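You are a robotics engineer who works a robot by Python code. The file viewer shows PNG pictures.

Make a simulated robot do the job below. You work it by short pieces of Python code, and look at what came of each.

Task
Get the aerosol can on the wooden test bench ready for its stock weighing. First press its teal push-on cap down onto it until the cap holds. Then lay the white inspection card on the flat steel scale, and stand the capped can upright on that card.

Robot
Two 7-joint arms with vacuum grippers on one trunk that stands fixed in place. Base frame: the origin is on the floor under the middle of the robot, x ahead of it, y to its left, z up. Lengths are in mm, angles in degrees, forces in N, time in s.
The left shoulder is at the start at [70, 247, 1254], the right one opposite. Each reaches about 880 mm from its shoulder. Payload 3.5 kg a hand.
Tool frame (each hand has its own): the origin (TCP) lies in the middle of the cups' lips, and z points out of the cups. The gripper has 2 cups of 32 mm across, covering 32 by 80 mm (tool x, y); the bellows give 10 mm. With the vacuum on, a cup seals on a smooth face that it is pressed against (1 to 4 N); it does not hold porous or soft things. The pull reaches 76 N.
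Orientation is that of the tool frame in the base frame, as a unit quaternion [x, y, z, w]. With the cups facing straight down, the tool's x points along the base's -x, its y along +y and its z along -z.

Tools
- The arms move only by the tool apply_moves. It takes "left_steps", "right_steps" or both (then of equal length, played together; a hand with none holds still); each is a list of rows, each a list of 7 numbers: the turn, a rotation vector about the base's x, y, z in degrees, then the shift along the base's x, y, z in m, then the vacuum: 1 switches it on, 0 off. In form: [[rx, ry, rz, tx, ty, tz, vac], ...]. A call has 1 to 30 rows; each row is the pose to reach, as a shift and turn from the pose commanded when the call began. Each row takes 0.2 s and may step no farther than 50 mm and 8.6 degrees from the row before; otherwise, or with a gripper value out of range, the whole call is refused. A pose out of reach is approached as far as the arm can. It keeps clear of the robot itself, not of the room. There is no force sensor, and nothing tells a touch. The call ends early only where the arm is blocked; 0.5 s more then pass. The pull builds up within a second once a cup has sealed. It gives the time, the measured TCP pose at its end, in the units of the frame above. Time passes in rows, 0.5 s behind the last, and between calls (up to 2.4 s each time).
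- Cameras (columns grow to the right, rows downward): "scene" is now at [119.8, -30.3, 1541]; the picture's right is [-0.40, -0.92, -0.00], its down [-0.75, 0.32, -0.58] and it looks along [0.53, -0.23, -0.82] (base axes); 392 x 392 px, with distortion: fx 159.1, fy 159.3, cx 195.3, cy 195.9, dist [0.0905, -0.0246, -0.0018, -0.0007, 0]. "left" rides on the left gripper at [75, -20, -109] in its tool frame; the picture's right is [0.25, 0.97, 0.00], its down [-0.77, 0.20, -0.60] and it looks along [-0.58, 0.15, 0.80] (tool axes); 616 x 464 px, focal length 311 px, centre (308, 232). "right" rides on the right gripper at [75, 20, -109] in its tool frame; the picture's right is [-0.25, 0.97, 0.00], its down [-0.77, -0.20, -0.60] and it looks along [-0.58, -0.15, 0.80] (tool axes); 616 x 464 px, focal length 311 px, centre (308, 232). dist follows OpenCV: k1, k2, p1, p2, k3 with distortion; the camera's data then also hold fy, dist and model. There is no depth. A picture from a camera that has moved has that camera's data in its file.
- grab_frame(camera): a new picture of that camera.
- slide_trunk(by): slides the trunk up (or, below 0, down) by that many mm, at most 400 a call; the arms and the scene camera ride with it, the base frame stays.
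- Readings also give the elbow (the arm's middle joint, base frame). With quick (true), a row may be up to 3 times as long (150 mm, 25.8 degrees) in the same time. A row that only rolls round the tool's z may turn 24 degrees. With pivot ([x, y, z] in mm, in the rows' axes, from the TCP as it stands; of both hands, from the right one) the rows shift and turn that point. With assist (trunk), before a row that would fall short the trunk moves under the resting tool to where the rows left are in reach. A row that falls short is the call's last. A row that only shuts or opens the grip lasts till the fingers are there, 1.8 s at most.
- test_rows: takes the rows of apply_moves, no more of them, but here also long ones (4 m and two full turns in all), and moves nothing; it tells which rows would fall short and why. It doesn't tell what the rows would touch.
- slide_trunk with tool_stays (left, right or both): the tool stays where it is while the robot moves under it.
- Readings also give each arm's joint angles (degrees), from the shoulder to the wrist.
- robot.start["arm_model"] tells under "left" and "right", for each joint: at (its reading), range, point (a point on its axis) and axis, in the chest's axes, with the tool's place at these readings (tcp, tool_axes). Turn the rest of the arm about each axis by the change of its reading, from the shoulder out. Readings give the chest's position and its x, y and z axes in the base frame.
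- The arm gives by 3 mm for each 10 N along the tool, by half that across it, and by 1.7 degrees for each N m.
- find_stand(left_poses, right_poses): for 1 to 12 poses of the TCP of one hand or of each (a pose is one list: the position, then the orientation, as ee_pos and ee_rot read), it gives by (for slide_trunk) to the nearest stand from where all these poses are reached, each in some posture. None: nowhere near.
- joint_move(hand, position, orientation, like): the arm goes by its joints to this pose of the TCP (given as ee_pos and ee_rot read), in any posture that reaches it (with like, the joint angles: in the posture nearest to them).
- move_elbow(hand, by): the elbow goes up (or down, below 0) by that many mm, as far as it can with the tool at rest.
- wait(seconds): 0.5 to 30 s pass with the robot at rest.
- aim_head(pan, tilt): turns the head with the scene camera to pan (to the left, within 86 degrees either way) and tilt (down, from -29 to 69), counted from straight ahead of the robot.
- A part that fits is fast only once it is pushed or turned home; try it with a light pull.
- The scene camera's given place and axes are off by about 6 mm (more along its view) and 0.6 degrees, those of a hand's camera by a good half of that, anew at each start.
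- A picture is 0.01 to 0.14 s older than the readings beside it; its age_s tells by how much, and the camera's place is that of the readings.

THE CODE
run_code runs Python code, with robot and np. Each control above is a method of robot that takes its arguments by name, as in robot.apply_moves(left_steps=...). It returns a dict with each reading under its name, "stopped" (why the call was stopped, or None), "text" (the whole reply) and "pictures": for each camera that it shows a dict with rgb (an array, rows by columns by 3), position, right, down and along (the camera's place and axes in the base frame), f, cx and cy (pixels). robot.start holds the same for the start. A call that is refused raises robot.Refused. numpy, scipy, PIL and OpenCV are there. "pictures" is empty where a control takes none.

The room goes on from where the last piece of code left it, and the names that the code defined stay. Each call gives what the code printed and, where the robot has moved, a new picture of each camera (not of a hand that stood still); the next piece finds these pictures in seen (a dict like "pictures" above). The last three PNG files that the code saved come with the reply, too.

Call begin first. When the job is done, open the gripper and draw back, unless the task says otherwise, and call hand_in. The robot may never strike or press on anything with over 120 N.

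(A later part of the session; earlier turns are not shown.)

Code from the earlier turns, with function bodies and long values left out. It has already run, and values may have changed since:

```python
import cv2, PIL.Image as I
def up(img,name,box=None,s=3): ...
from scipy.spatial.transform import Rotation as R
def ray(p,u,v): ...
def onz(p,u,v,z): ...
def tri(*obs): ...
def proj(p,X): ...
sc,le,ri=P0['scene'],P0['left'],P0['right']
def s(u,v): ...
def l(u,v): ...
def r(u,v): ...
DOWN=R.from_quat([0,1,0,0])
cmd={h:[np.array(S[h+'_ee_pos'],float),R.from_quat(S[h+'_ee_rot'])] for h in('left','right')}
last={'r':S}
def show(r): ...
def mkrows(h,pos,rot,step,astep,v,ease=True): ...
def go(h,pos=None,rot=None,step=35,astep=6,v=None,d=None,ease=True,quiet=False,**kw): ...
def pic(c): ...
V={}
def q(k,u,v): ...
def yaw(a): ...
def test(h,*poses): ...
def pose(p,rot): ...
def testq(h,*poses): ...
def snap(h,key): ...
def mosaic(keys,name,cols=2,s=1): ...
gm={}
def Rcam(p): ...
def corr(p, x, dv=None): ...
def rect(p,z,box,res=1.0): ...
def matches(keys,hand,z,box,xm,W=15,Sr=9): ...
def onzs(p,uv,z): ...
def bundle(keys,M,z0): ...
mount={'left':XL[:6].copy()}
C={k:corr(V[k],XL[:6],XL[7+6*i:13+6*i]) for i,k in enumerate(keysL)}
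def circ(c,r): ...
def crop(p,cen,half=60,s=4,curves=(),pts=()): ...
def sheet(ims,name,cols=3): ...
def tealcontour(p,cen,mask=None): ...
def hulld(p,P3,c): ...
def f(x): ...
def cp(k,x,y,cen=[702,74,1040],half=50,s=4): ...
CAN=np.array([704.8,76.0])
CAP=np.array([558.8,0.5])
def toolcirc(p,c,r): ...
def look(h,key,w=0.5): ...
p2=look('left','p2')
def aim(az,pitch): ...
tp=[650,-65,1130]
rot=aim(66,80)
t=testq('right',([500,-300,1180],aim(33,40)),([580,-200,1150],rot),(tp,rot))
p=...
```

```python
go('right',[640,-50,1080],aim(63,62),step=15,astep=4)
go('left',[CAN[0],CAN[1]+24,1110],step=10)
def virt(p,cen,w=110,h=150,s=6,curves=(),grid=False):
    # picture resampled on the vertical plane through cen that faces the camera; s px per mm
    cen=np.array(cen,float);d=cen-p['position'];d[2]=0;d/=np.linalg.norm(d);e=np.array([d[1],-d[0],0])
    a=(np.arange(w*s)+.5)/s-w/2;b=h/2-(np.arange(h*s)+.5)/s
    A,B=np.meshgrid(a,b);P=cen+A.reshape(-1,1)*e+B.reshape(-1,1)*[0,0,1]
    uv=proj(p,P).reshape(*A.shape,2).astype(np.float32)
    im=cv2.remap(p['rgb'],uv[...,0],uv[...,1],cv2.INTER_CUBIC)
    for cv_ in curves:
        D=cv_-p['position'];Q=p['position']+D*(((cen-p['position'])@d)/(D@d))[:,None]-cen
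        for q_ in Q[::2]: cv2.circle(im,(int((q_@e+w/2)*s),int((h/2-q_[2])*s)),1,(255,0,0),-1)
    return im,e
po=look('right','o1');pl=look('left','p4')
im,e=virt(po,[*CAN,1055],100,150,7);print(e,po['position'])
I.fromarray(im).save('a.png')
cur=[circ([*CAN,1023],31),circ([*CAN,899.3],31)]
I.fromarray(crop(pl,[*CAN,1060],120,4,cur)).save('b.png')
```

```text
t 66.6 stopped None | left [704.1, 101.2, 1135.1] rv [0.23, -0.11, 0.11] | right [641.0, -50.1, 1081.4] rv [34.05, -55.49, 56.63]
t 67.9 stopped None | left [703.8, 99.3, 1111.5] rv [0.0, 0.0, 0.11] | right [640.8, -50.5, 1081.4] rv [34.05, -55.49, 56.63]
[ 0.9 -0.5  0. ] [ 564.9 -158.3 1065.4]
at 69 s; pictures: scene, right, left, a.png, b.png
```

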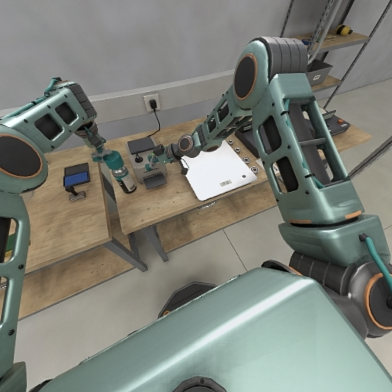

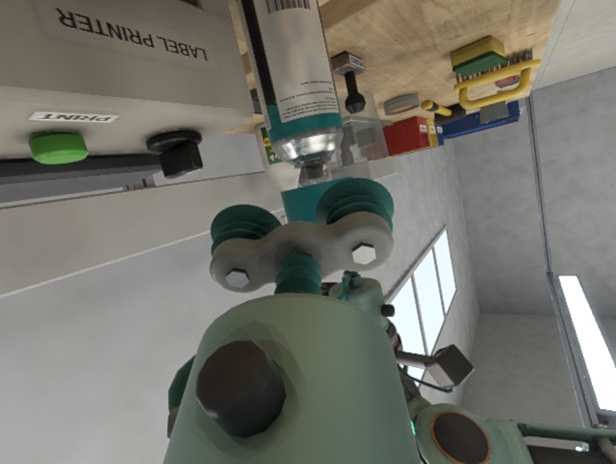

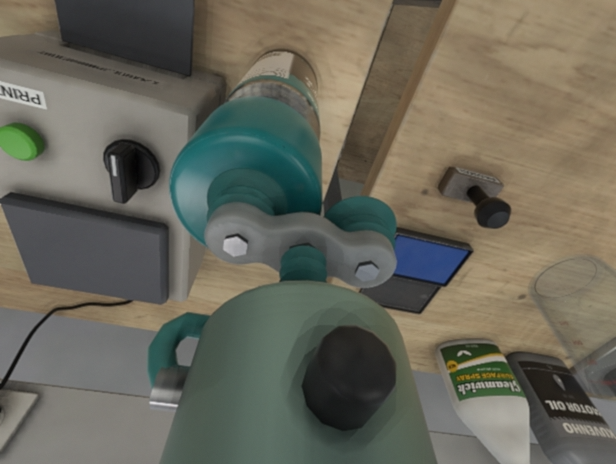

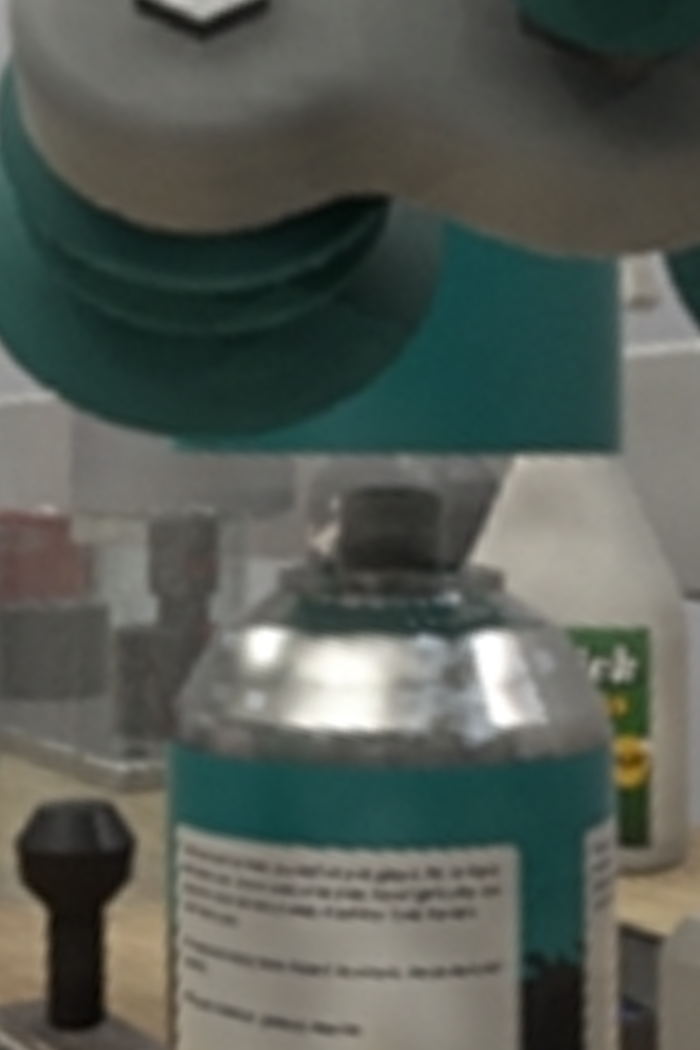

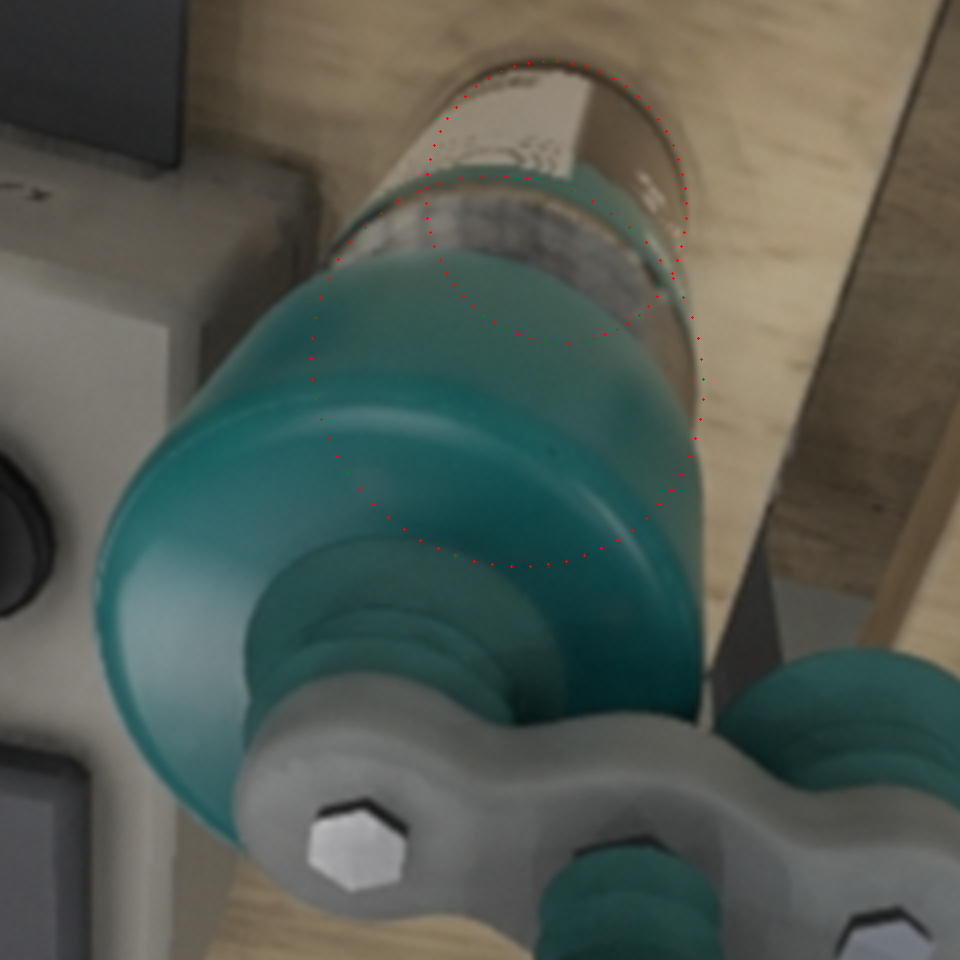

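```python
go('right',rot=aim(63,68),pos=[640,-50,1086],astep=3)
go('left',[CAN[0]-0.3,CAN[1]+24.3,1084],step=4)
def both(tag):
    po=look('right','o'+tag);pl=look('left','p'+tag,0)
    a,e=virt(po,[CAN[0]+5,CAN[1]-3,1040],100,130,7);b,e2=virt(pl,[*CAN,1040],100,130,7)
    sheet([a,b],'a.png',2); print(pl['tcp'],cmd['left'][0],e.round(2).tolist(),e2.round(2).tolist()); return po,pl
po,pl=both('5')
```

```text
t 70.2 stopped None | left [703.9, 99.3, 1111.6] rv [0.11, 0.0, 0.11] | right [640.2, -50.0, 1087.6] rv [37.18, -60.73, 55.38]
t 72.7 stopped None | left [705.4, 101.0, 1084.6] rv [0.11, 0.0, 0.11] | right [640.4, -50.2, 1087.7] rv [37.33, -60.9, 55.29]
[ 705.4  101.1 1084.8] [ 704.5  100.3 1084. ] [0.85, -0.53, 0.0] [-0.08, -1.0, 0.0]
at 73 s; pictures: scene, right, left, a.png
```

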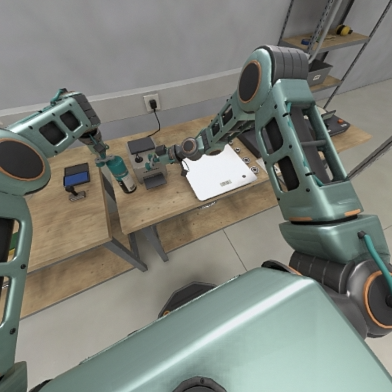

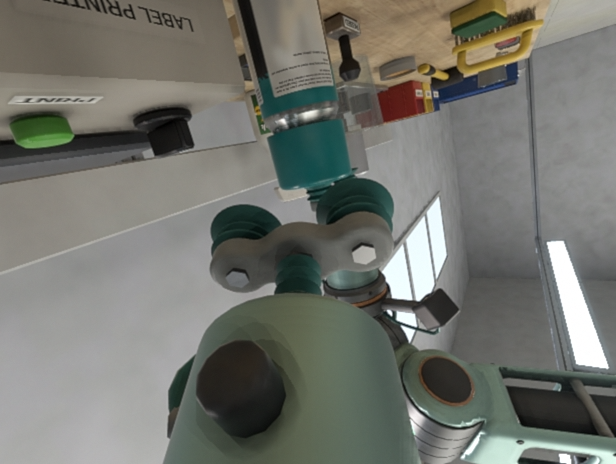

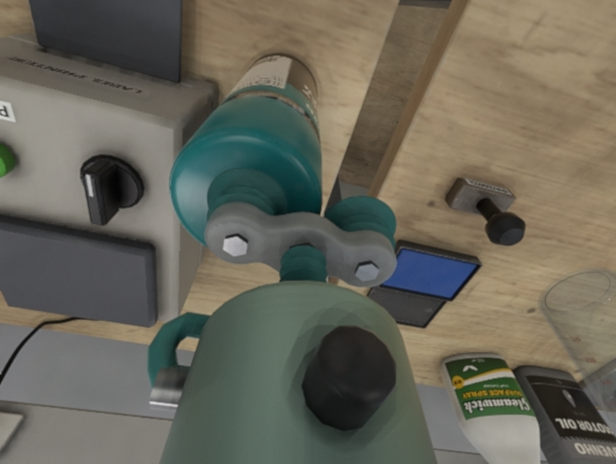

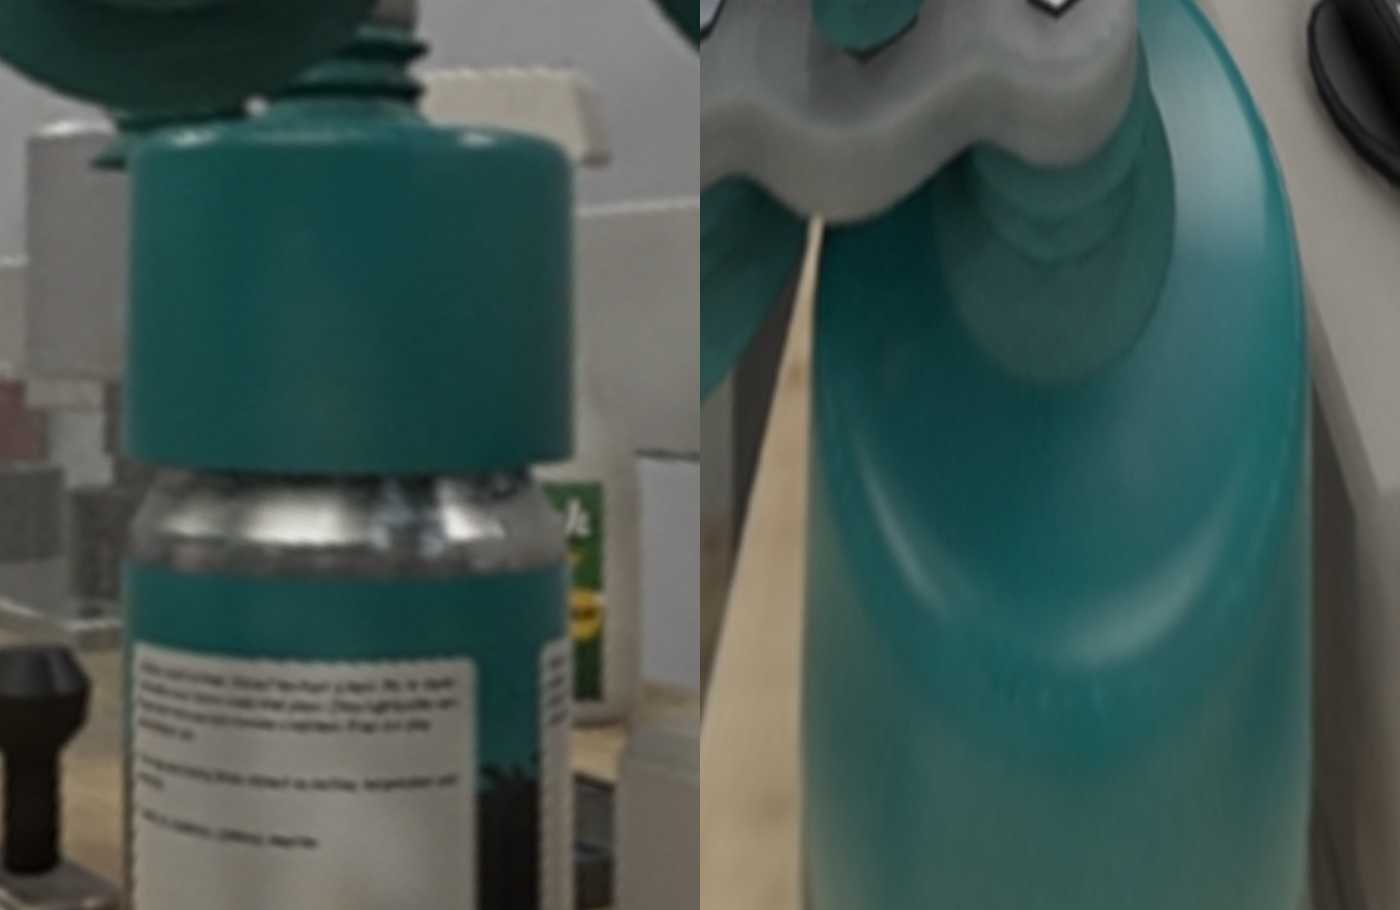

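```python
b,e2=virt(pl,[*CAN,960],100,330,7)
b=cv2.resize(b,(1050,900),interpolation=cv2.INTER_AREA)
for x in (525-350,525+350): b[::6,x]=(255,0,0)
I.fromarray(b).save('a.png')
```

```text
at 73 s; pictures: a.png
```

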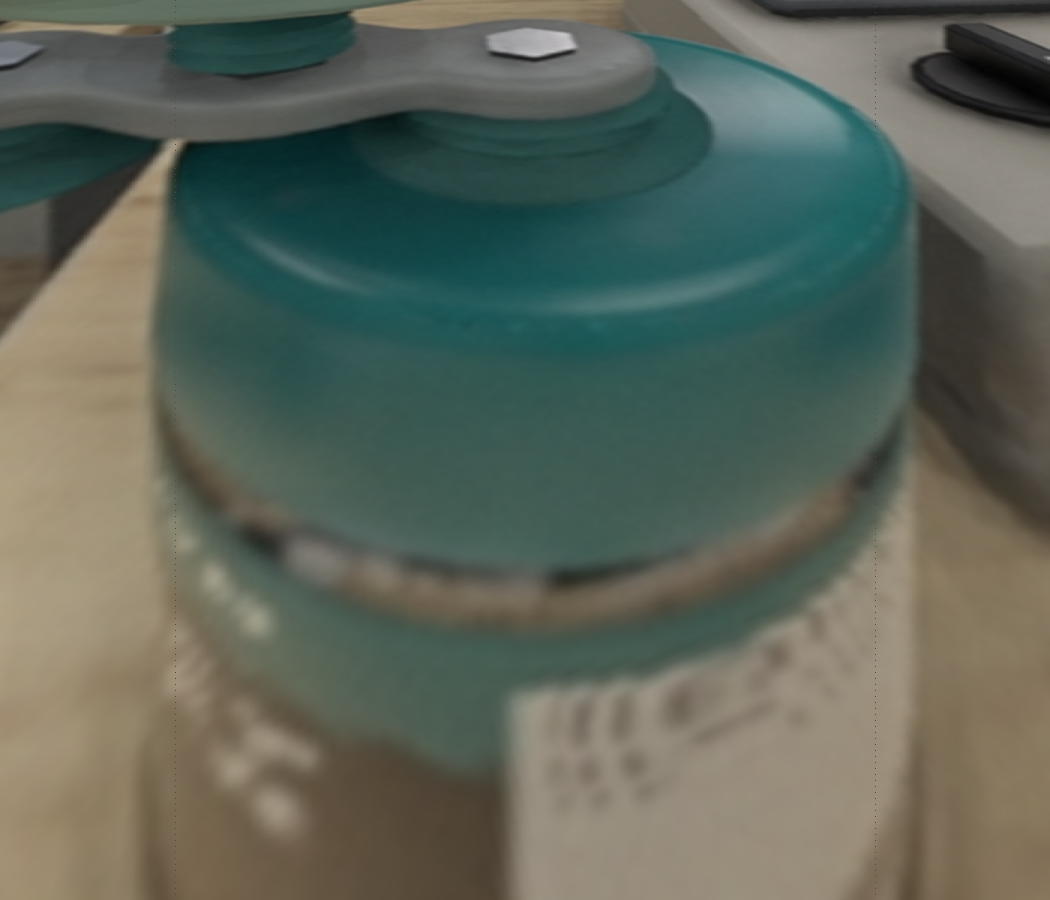

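```python
ims=[]
def stepz(z,tag=None):
    r=go('left',[cmd['left'][0][0],cmd['left'][0][1],z],step=1.5,quiet=True,ease=False)
    po=look('right','tmp')
    r=last['r'];rv=(R.from_quat(r['left_ee_rot'])*DOWN.inv()).as_rotvec(degrees=True)
    print(z,r['left_ee_pos'],'give',round(r['left_ee_pos'][2]-z,1),rv.round(2).tolist())
    return virt(po,[CAN[0]+5,CAN[1]-3,1040],80,110,6)[0]
for z in (1077,1073,1070): ims.append(stepz(z))
sheet(ims,'a.png',3)
```

```text
1077 [705.9, 100.4, 1078.3] give 1.3 [0.11, 0.0, 0.11]
1073 [705.1, 100.5, 1075.5] give 2.5 [-0.23, -0.11, 0.11]
1070 [705.1, 102.1, 1075.1] give 5.1 [-0.46, -0.11, 0.11]
at 78 s; pictures: scene, left, a.png
```

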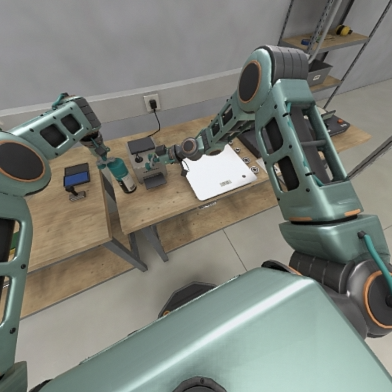

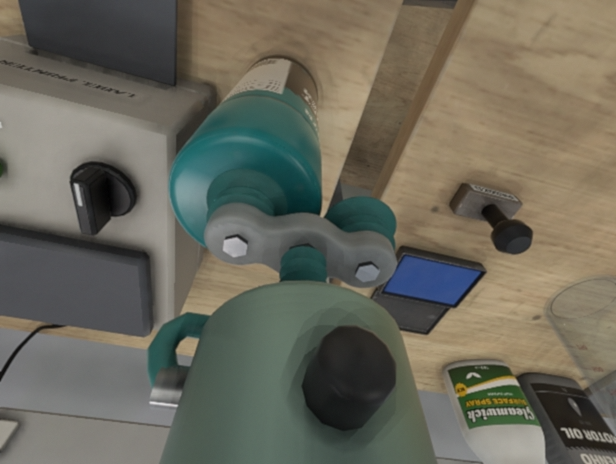

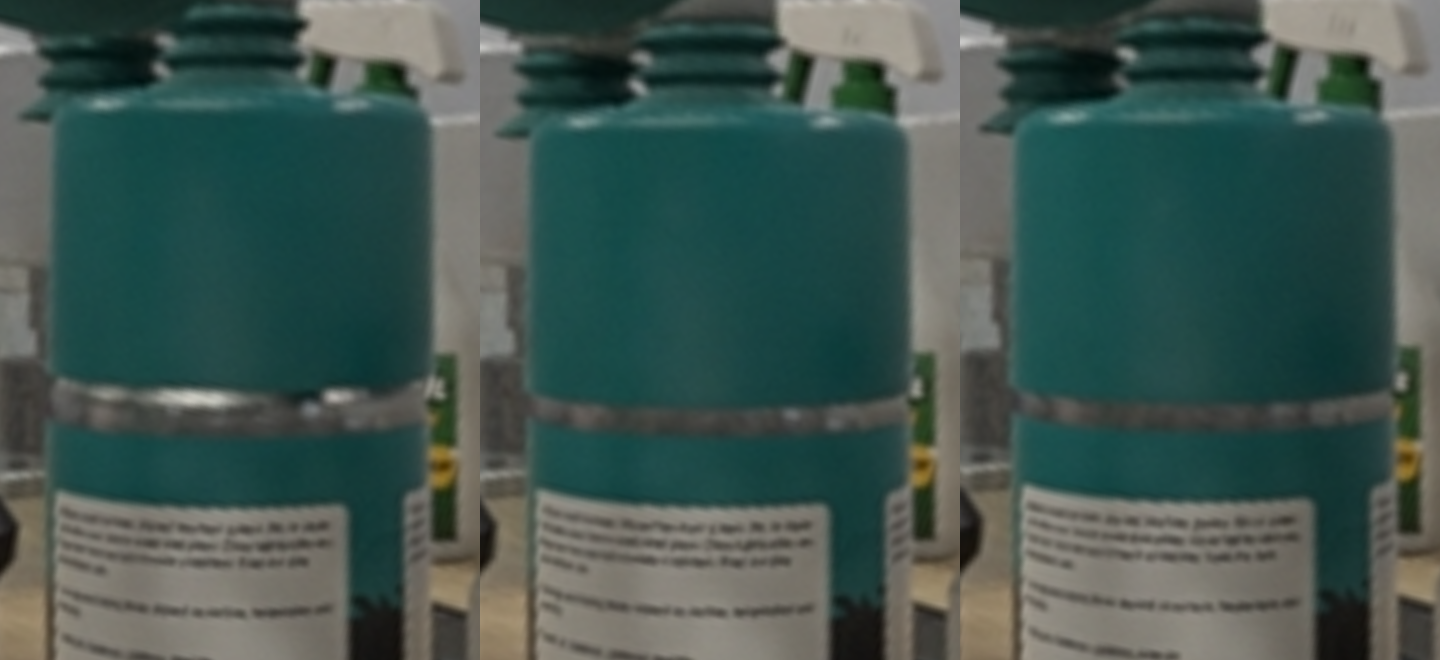

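```python
ims=[]
for z in (1067,1064,1061): ims.append(stepz(z))
sheet(ims,'a.png',3)
```

```text
1067 [704.6, 100.2, 1074.1] give 7.1 [-0.46, -0.23, 0.11]
1064 [704.1, 101.3, 1072.2] give 8.2 [-0.57, -0.23, 0.11]
1061 [704.6, 101.0, 1071.5] give 10.5 [-0.69, -0.34, 0.11]
at 81 s; pictures: scene, left, a.png
```

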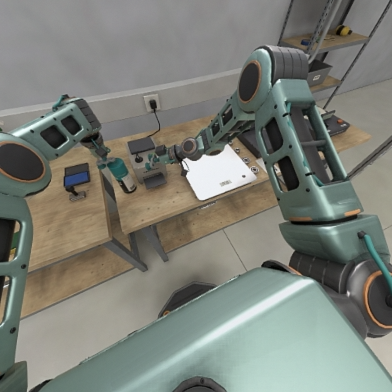

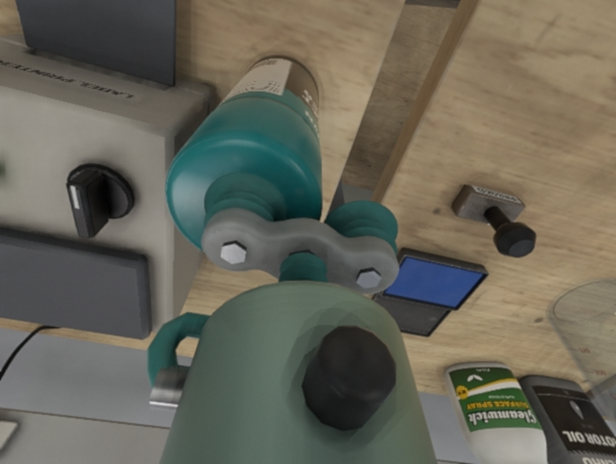

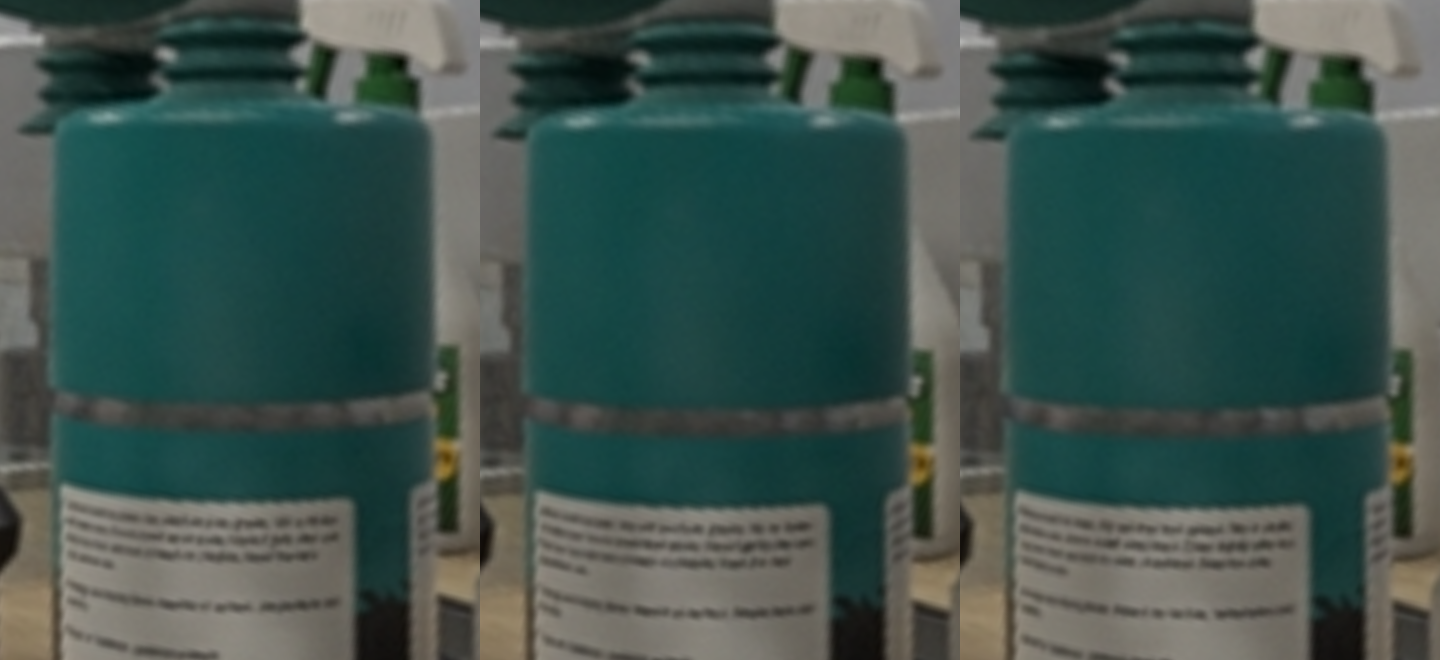

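```python
ims=[]
for z in (1058,1055,1052): ims.append(stepz(z))
sheet(ims,'a.png',3)
```

```text
1058 [704.1, 102.6, 1069.5] give 11.5 [-0.69, -0.34, 0.23]
1055 [705.3, 102.1, 1068.7] give 13.7 [-0.57, -0.34, 0.23]
1052 [704.2, 101.4, 1065.8] give 13.8 [-0.69, -0.34, 0.23]
at 85 s; pictures: scene, left, a.png
```

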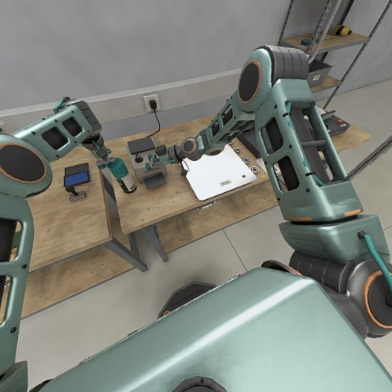

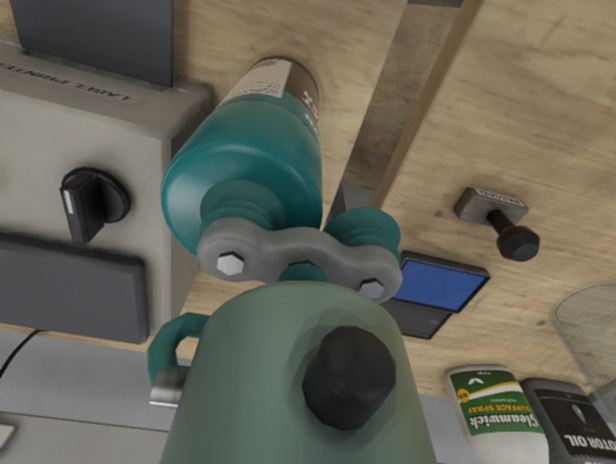

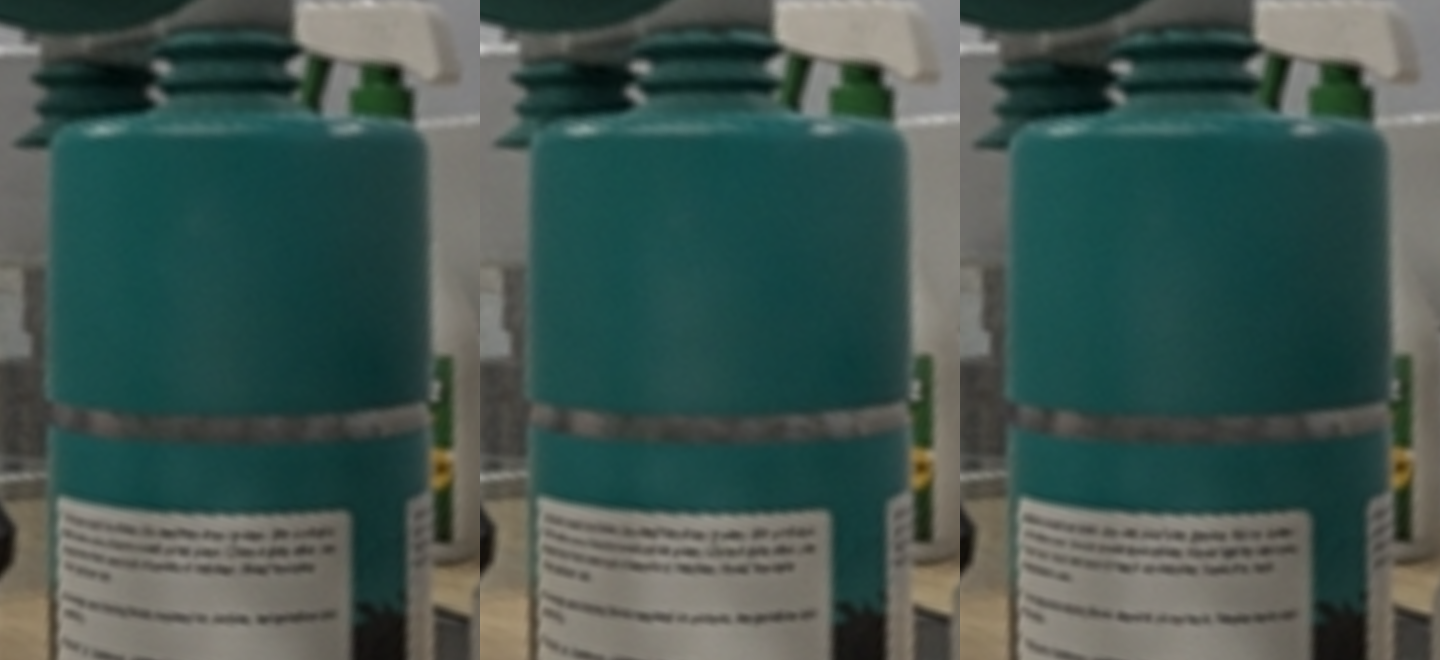

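```python
ims=[]
for z in (1074,1078,1082): ims.append(stepz(z))
sheet(ims,'a.png',3)
```

```text
1074 [706.6, 101.2, 1073.3] give -0.7 [0.0, -0.11, 0.0]
1078 [706.0, 101.5, 1078.8] give 0.8 [0.0, -0.11, 0.0]
1082 [705.1, 101.0, 1083.4] give 1.4 [0.0, -0.11, 0.0]
at 92 s; pictures: scene, left, a.png
```

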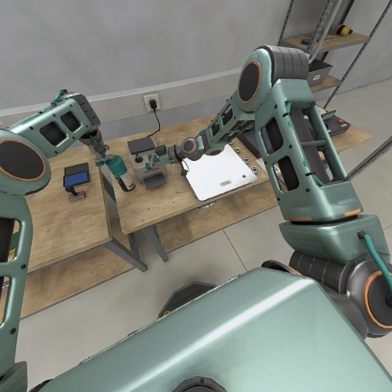

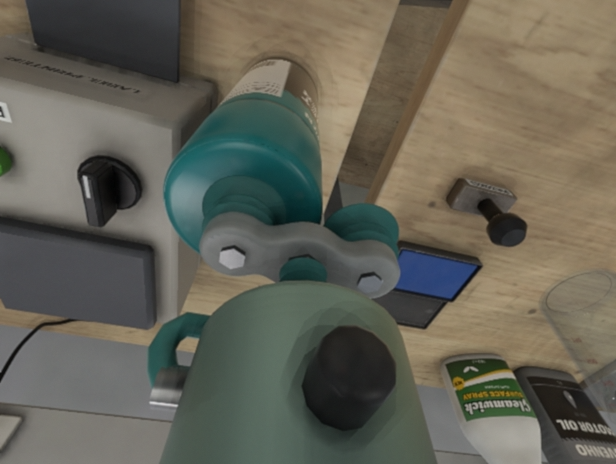

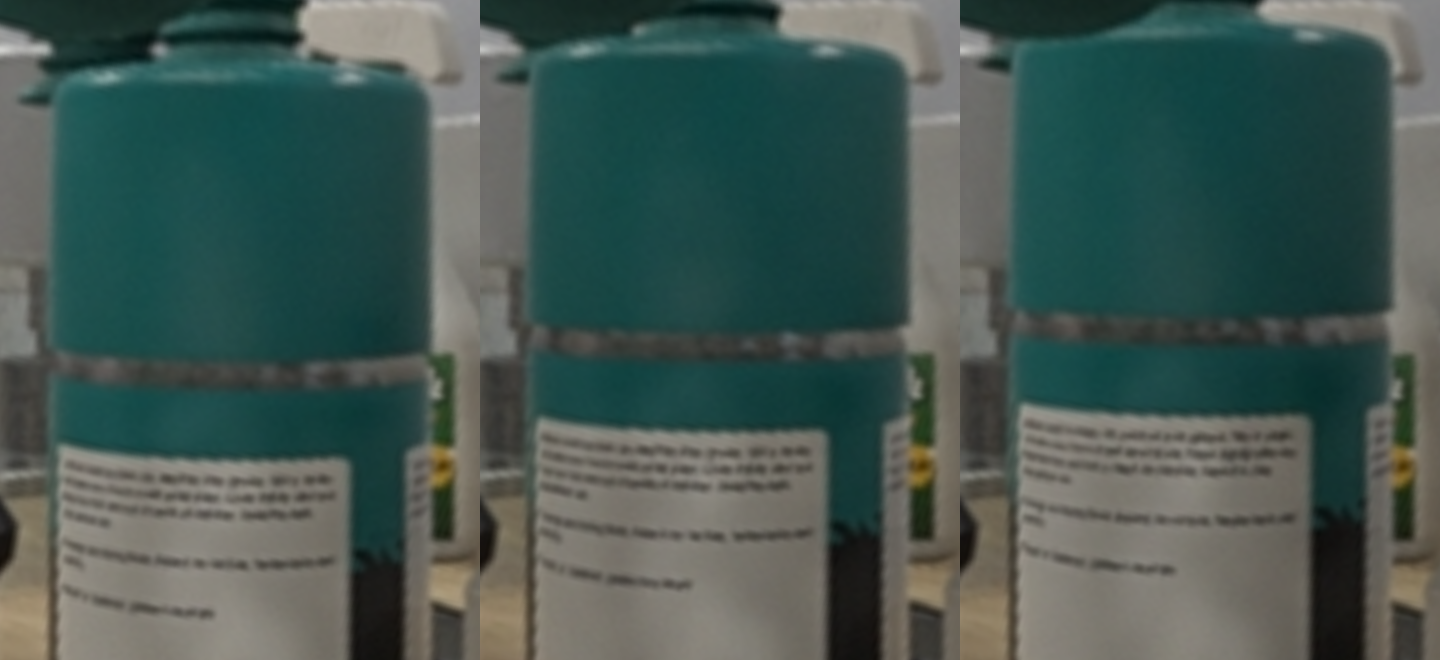

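```python
go('right',[580,-200,1150],aim(63,68))
go('right',[500,-330,1180],aim(30,35))
go('right',[520,-450,1200],yaw(0))
go('left',d=[0,0,25],step=6)
go('left',[568,100,1107],step=12)
go('left',[565,14,1107],step=12)
p=look('left','p7')
```

```text
t 93.7 stopped None | left [703.3, 101.7, 1084.9] rv [0.11, -0.11, 0.0] | right [580.8, -198.2, 1150.8] rv [37.19, -60.75, 55.27]
t 96.7 stopped None | left [703.5, 101.9, 1084.8] rv [0.11, -0.11, 0.0] | right [499.2, -331.8, 1180.9] rv [9.3, -34.48, 28.95]
t 99.6 stopped None | left [703.6, 101.9, 1084.8] rv [0.11, -0.11, 0.0] | right [519.7, -450.8, 1201.1] rv [0.23, -0.11, 0.11]
t 101.6 stopped None | left [702.7, 100.7, 1107.3] rv [0.11, -0.11, 0.0] | right [519.8, -450.8, 1201.0] rv [0.23, -0.11, 0.11]
t 105.4 stopped None | left [567.0, 100.6, 1109.4] rv [0.11, -0.11, 0.0] | right [519.8, -451.2, 1201.0] rv [0.23, -0.11, 0.11]
t 108.3 stopped None | left [564.8, 13.5, 1107.9] rv [0.11, 0.0, 0.0] | right [519.9, -451.3, 1200.9] rv [0.23, -0.11, 0.11]
at 109 s; pictures: scene, right, left
```

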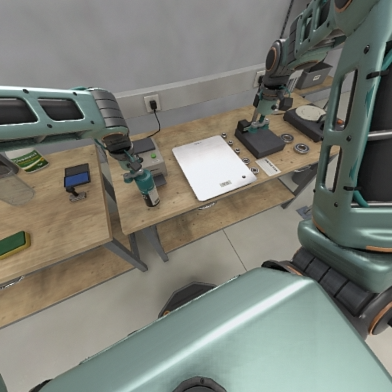

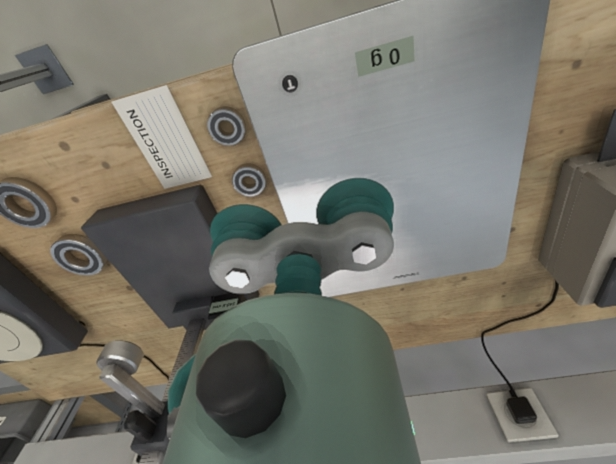

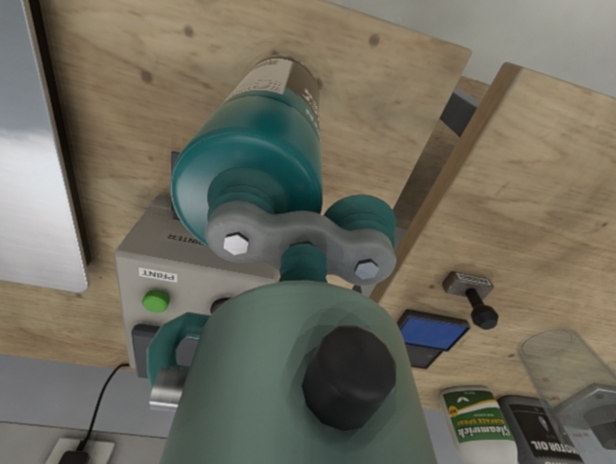

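```python
def stepto(h,z,step=1.5):
    go(h,[cmd[h][0][0],cmd[h][0][1],z],step=step,quiet=True,ease=False)
    r=last['r']=robot.wait(seconds=0.5);rv=(R.from_quat(r[h+'_ee_rot'])*cmd[h][1].inv()).as_rotvec(degrees=True)
    print(z,r[h+'_ee_pos'],'give',round(r[h+'_ee_pos'][2]-z,1),rv.round(2).tolist())
go('left',[565,14,1082],step=5)
for z in (1078,1075,1072): stepto('left',z)
```

```text
t 110.9 stopped None | left [564.4, 14.4, 1081.6] rv [0.11, -0.11, 0.11] | right [519.9, -451.2, 1201.0] rv [0.23, -0.11, 0.11]
1078 [563.8, 13.1, 1078.5] give 0.5 [0.11, 0.0, 0.0]
1075 [563.1, 14.3, 1076.4] give 1.4 [0.11, -0.11, 0.0]
1072 [561.5, 15.1, 1076.1] give 4.1 [0.0, -0.11, 0.11]
at 115 s; pictures: scene, left
```

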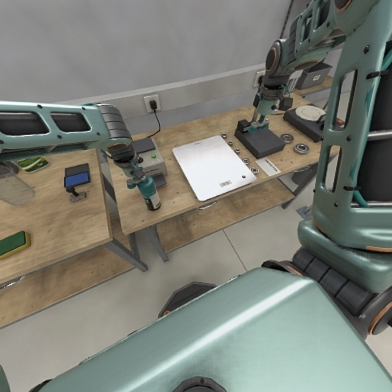

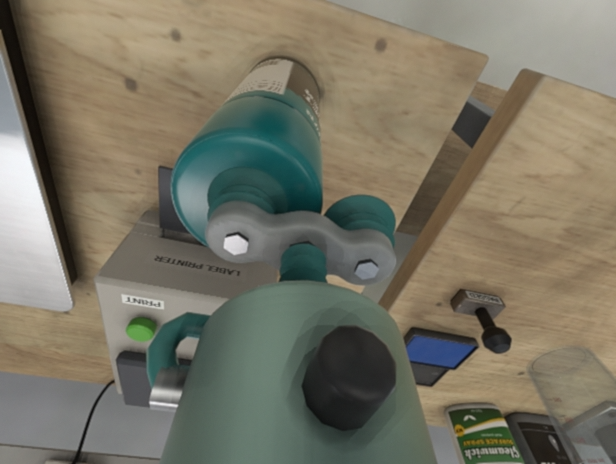

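```python
stepto('left',1074.5)
go('left',d=[0,0,0],v=0); robot.wait(seconds=1.5)
go('left',d=[0,0,12],step=2)
go('left',d=[0,0,70],step=15)
p=look('left','p8')
```

```text
1074.5 [561.8, 14.9, 1076.1] give 1.6 [0.0, -0.11, 0.0]
t 117.0 stopped None | left [564.1, 14.8, 1074.6] rv [0.0, -0.11, 0.0] | right [520.2, -450.7, 1201.2] rv [0.23, -0.11, 0.11]
t 120.6 stopped None | left [564.6, 13.1, 1086.7] rv [0.0, -0.11, 0.0] | right [520.1, -450.7, 1201.2] rv [0.23, -0.11, 0.11]
t 122.6 stopped None | left [566.3, 13.5, 1158.3] rv [0.0, -0.11, 0.0] | right [520.1, -450.7, 1201.2] rv [0.23, -0.11, 0.11]
at 123 s; pictures: scene, left
```

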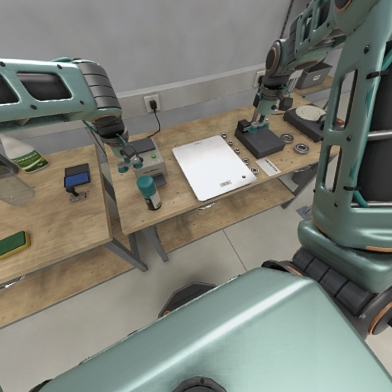

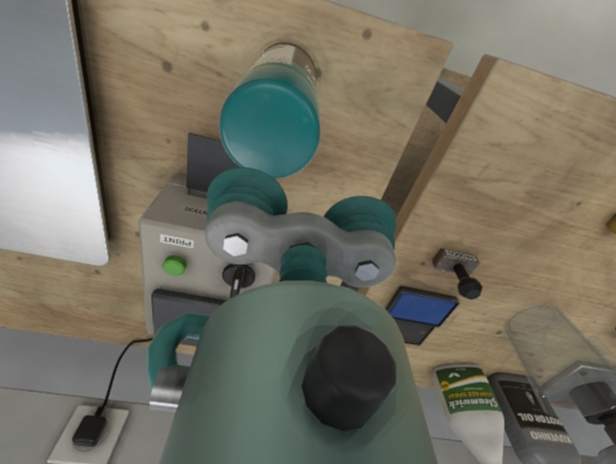

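```python
go('left',[565,14,1220]); look('left','p9')
go('left',[500,270,1280])
V['r0']=ri
p=look('right','r1')
print('dial',tri((ri,172,372),(p,122,352)))
for nm,a,b in [('card',(431/2,289/2),(167,84)),('card',(336/2,313/2),(111,100)),('card',(411/2,448/2),(164,189)),('gauge',(293/2,486/2),(100,210)),('gauge top',(272/2,520/2),(82,227)),('tare',(322.5,147.5),(290,84)),('logo',(416,298.5),(405,275))]:
    print(nm,tri((ri,*a),(p,*b)))
for a in [(167,84),(111,100),(164,189),(211,176)]: print(onz(p,*a,900))
up(p['rgb'],'a.png',None,2)
```

```text
t 124.0 stopped None | left [564.9, 15.2, 1221.3] rv [0.0, 0.0, 0.0] | right [521.6, -451.1, 1198.9] rv [0.23, -0.11, 0.11]
t 127.4 stopped None | left [500.5, 270.8, 1282.7] rv [0.0, -0.11, 0.11] | right [519.7, -450.1, 1200.9] rv [0.23, -0.11, 0.11]
dial (array([ 747.8, -763. , 1079.4]), array([2.4, 2.4]))
card (array([ 484.9, -613.7,  907.1]), array([0.6, 0.6]))
card (array([ 483.6, -687.4,  909.3]), array([0., 0.]))
card (array([ 616.5, -698.1,  894.1]), array([0.7, 0.7]))
gauge (array([ 624.2, -814.6,  898.4]), array([1.3, 1.3]))
gauge top (array([ 618.5, -805.6,  953.2]), array([0.4, 0.4]))
tare (array([ 515.8, -467.8,  937.1]), array([0.3, 0.3]))
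logo (array([ 830.7, -367.4,  953.9]), array([0.6, 0.6]))
[ 485.5 -616.2  900. ]
[ 484.5 -693.3  900. ]
[ 614.5 -695.2  900. ]
[ 612.4 -618.   900. ]
at 128 s; pictures: scene, left, a.png
```

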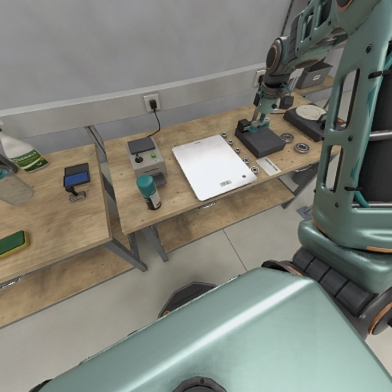

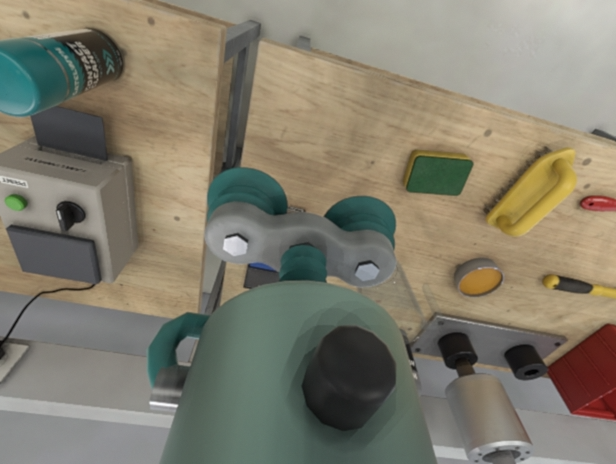

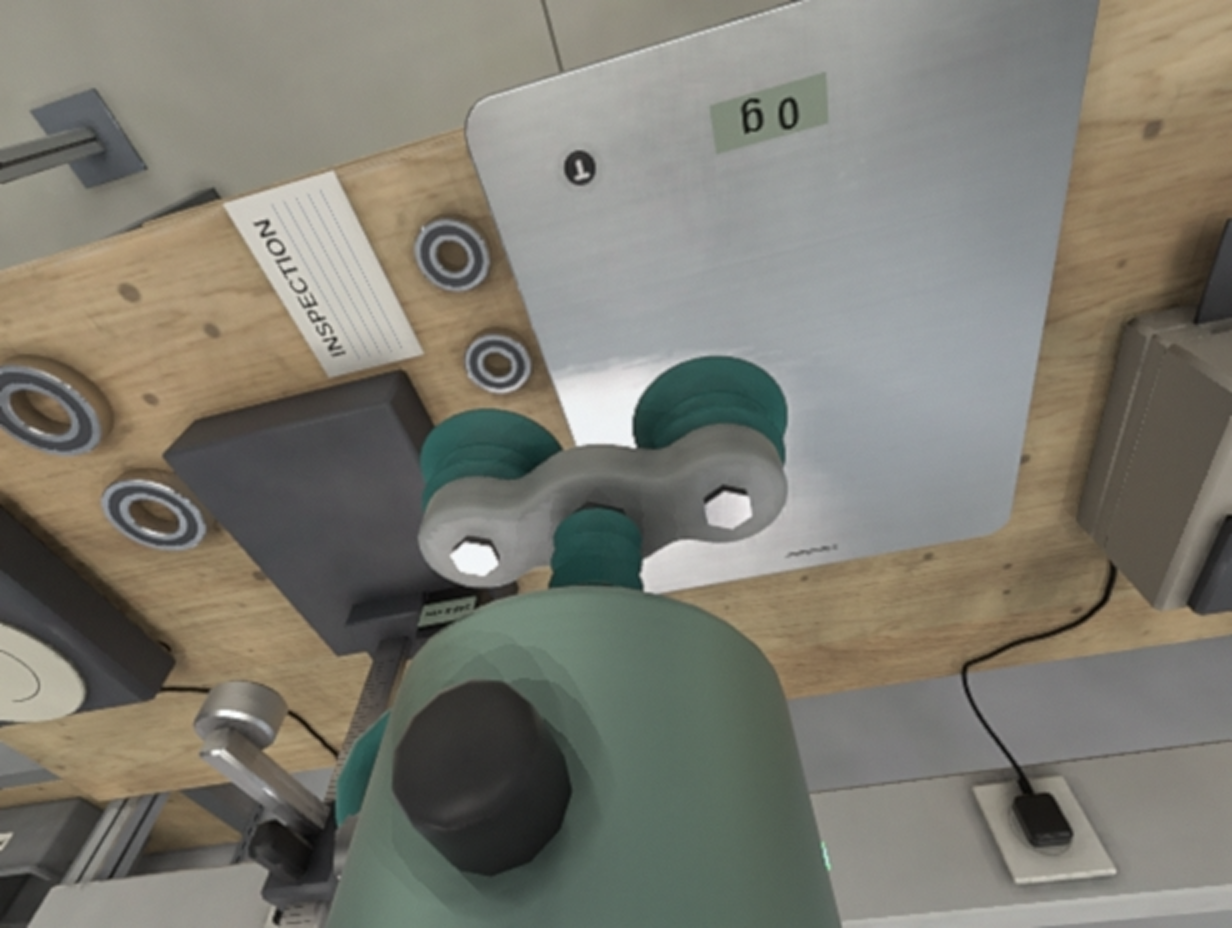

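```python
print(testq('right',([545,-655,1120],yaw(0)),([545,-655,1120],yaw(-90)),([549,-655,900],yaw(-90)),([549,-655,1020],yaw(-90)),([660,-365,1020],yaw(-90)),([660,-365,932],yaw(-90))))
print(testq('right',([545,-655,1120],yaw(0)),([545,-655,1120],yaw(60))))
go('right',[545,-655,1200],yaw(0)); look('right','r2')
for i,(a,z) in enumerate([(50,1110),(0,1110),(-45,1110),(-90,1110)]):
    r_=go('right',[545,-655,z],yaw(a),astep=7)
    if r_['stopped']: break
    look('right',f'r{i+3}')
print(last['r']['text'])
mosaic([f'r{i}' for i in range(2,7) if f'r{i}' in V],'m.png')
```

```text
every row is in reach
every row is in reach
t 130.3 stopped None | left [500.1, 271.0, 1282.3] rv [0.0, -0.11, 0.0] | right [545.6, -656.2, 1201.4] rv [0.23, -0.11, 0.11]
t 133.6 stopped None | left [500.4, 270.2, 1282.0] rv [0.0, -0.11, 0.0] | right [545.2, -655.8, 1110.4] rv [0.12, 0.0, 50.16]
t 136.9 stopped None | left [500.2, 270.4, 1282.0] rv [0.0, -0.11, 0.0] | right [544.3, -655.6, 1110.0] rv [0.23, 0.0, -0.23]
t 140.1 stopped None | left [500.2, 270.4, 1282.1] rv [0.0, -0.11, 0.0] | right [545.8, -656.1, 1111.7] rv [0.12, -0.12, -45.18]
t 143.2 stopped None | left [500.3, 270.3, 1282.0] rv [0.0, -0.11, 0.0] | right [545.2, -653.8, 1110.4] rv [0.13, 0.0, -90.08]
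time: 143.7
left_ee_pos: [500.3, 270.3, 1282.0]
left_ee_rot: [0.0, 1.0, 0.0, 0.001]
left_joint angles: [158.9, 19.7, 27.9, 98.3, 56.4, -57.7, -30.1]
left_elbow: [218.5, 353.3, 1567.2]
right_ee_pos: [545.1, -653.9, 1110.3]
right_ee_rot: [0.707, 0.707, 0.001, 0.0]
right_joint angles: [131.4, 34.9, -18.4, 59.7, 15.0, -62.6, 38.3]
right_elbow: [306.8, -457.8, 1422.9]
trunk travel left (down, up): [-750.0, 90.0]
chest position: [-0.3, 0.3, 1254.2]
chest axes: [[1.0, 0.0, -0.0001], [0.0, 1.0, 0.0001], [0.0001, -0.0001, 1.0]]
head pan, tilt: [-23.5, 54.7]
at 144 s; pictures: scene, right, m.png
```

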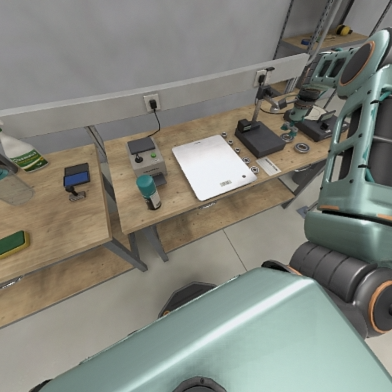

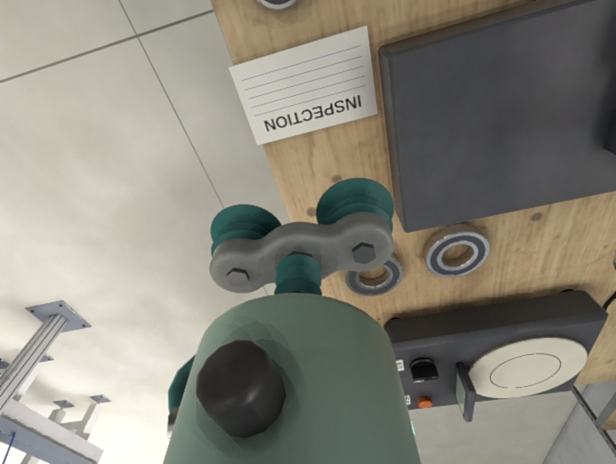

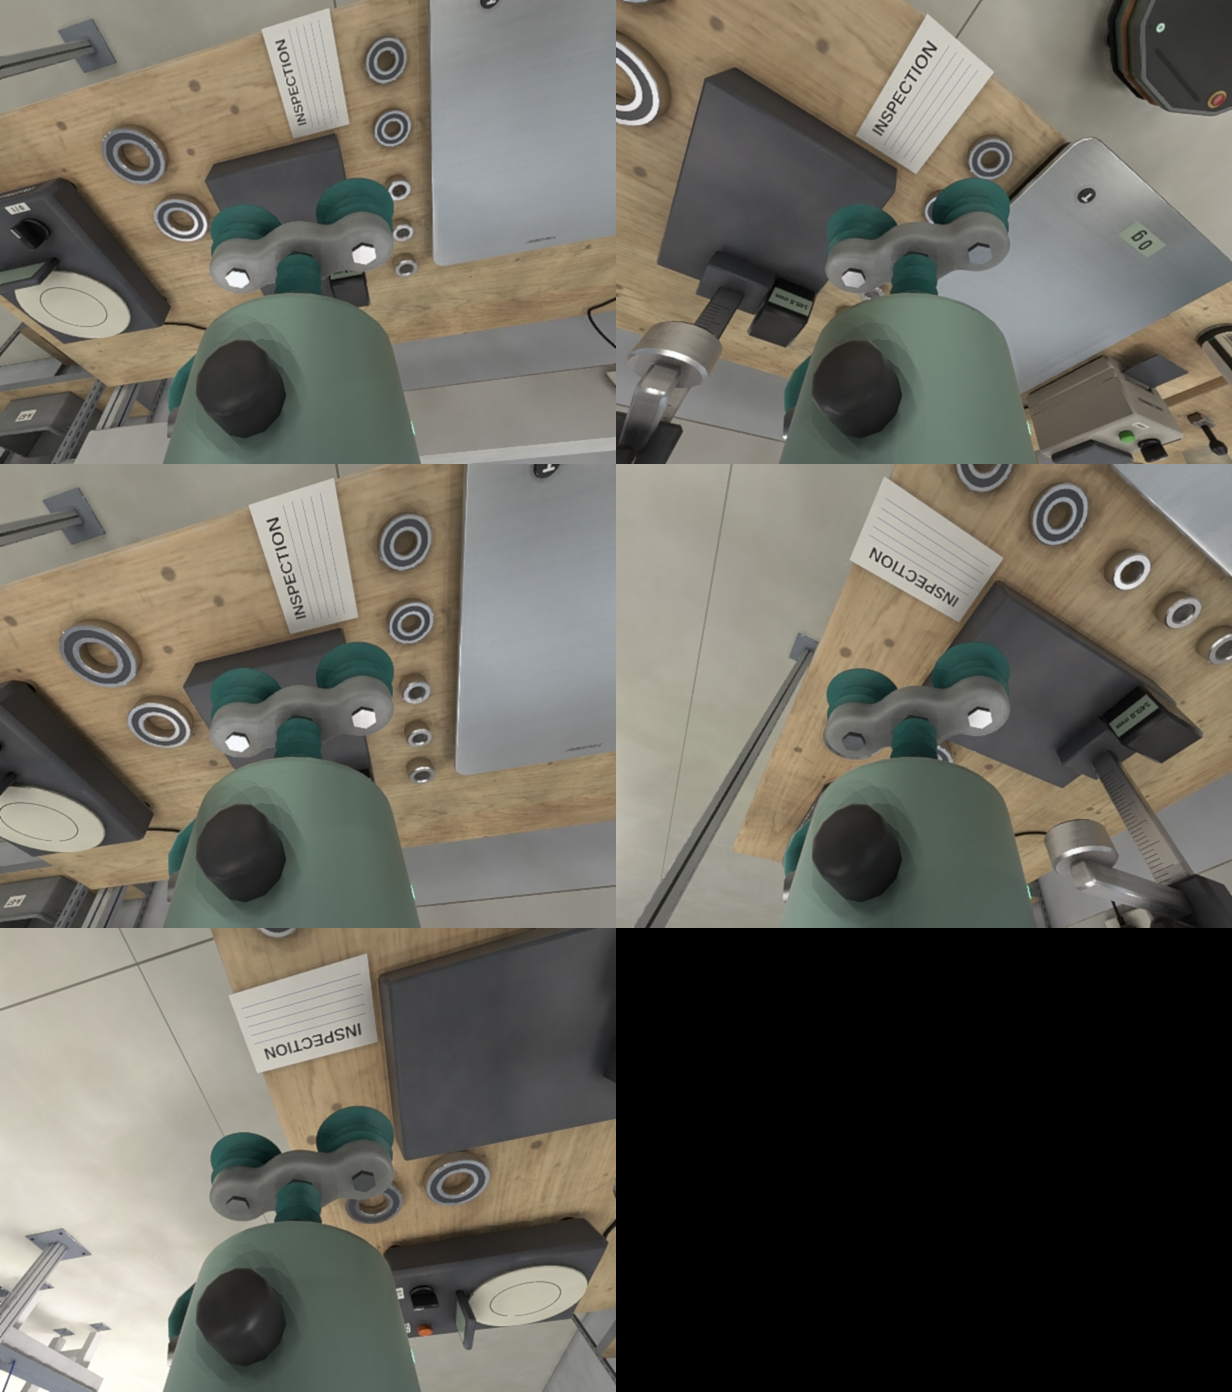

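```python
m=np.ones((464,616),np.uint8)
cv2.fillPoly(m,[np.array([(203,225),(235,198),(280,208),(312,195),(355,170),(400,200),(400,300),(415,380),(425,464),(160,464),(160,380),(195,320),(203,280)])],0)
gm['right']=m
cc={'r1':[(167,84),(111,100),(164,189),(211,176)],'r2':[(331,9),(262,29),(293,137),(349,125)],'r3':[(378,71),(311,14),(241,136),(301,173)],'r4':[(333,14),(249,41),(290,169),(358,153)],'r5':[(270,13),(234,95),(344,157),(387,95)],'r6':[(229,67),(257,144),(377,113),(367,26)]}
keysR=['r0']+list(cc)
Mc=[]
for a in range(1,7):
    for b in range(a+1,7):
        for j in range(4): Mc.append((a,b,*cc[keysR[a]][j],*cc[keysR[b]][j]))
xm=np.zeros(6);zb=900
for it in range(2):
    M=np.vstack([matches(keysR,'right',zb,(470,980,-1000,-100),xm),Mc]);XR=bundle(keysR,M,zb);xm=XR[:6];zb=XR[6]
mount['right']=XR[:6].copy()
for i,k in enumerate(keysR): C[k]=corr(V[k],XR[:6],XR[7+6*i:13+6*i])
K=np.array([tri(*[(C[k],*cc[k][j]) for k in cc])[0] for j in range(4)]);print(K,K.mean(0),np.degrees(np.arctan2(*(K[2]+K[3]-K[0]-K[1])[1::-1])))
print('tare',tri((C['r0'],322.5,147.5),(C['r1'],290,84),(C['r3'],470,195)))
print('logo',tri((C['r1'],405,275),(C['r2'],540,240),(C['r4'],583,284)))
print('gauge',tri((C['r6'],383,50),(C['r5'],387,122),(C['r3'],279,181)))
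im,_=rect(C['r1'],936,(440,920,-600,-150),0.5);I.fromarray(im[::-1,::-1]).save('a.png')
```

```text
n 226 rms 0.5038899026610087 mount [2.94, -1.43, -1.01, -0.19, 0.36, -0.1] z 899.4507911689005 sd [0.51, 1.6, 2.03, 0.09, 0.1, 0.14, 2.69]
n 263 rms 0.4825088895149987 mount [2.86, -1.62, -1.16, -0.24, 0.35, -0.05] z 899.7854933459681 sd [0.5, 1.58, 2.02, 0.08, 0.1, 0.14, 2.68]
[[ 487.4 -611.7  899.2]
 [ 487.1 -687.8  900.1]
 [ 613.4 -686.8  903.1]
 [ 613.8 -612.   901.9]] [ 550.4 -649.6  901.1] 0.16569375768497718
tare (array([ 515.9, -462.9,  938.1]), array([0.3, 0.3, 0.1]))
logo (array([ 847.8, -359. ,  940.6]), array([0.7, 0.3, 0.4]))
gauge (array([ 622.9, -630.4,  923.5]), array([1.2, 0.9, 2. ]))
at 144 s; pictures: a.png
```

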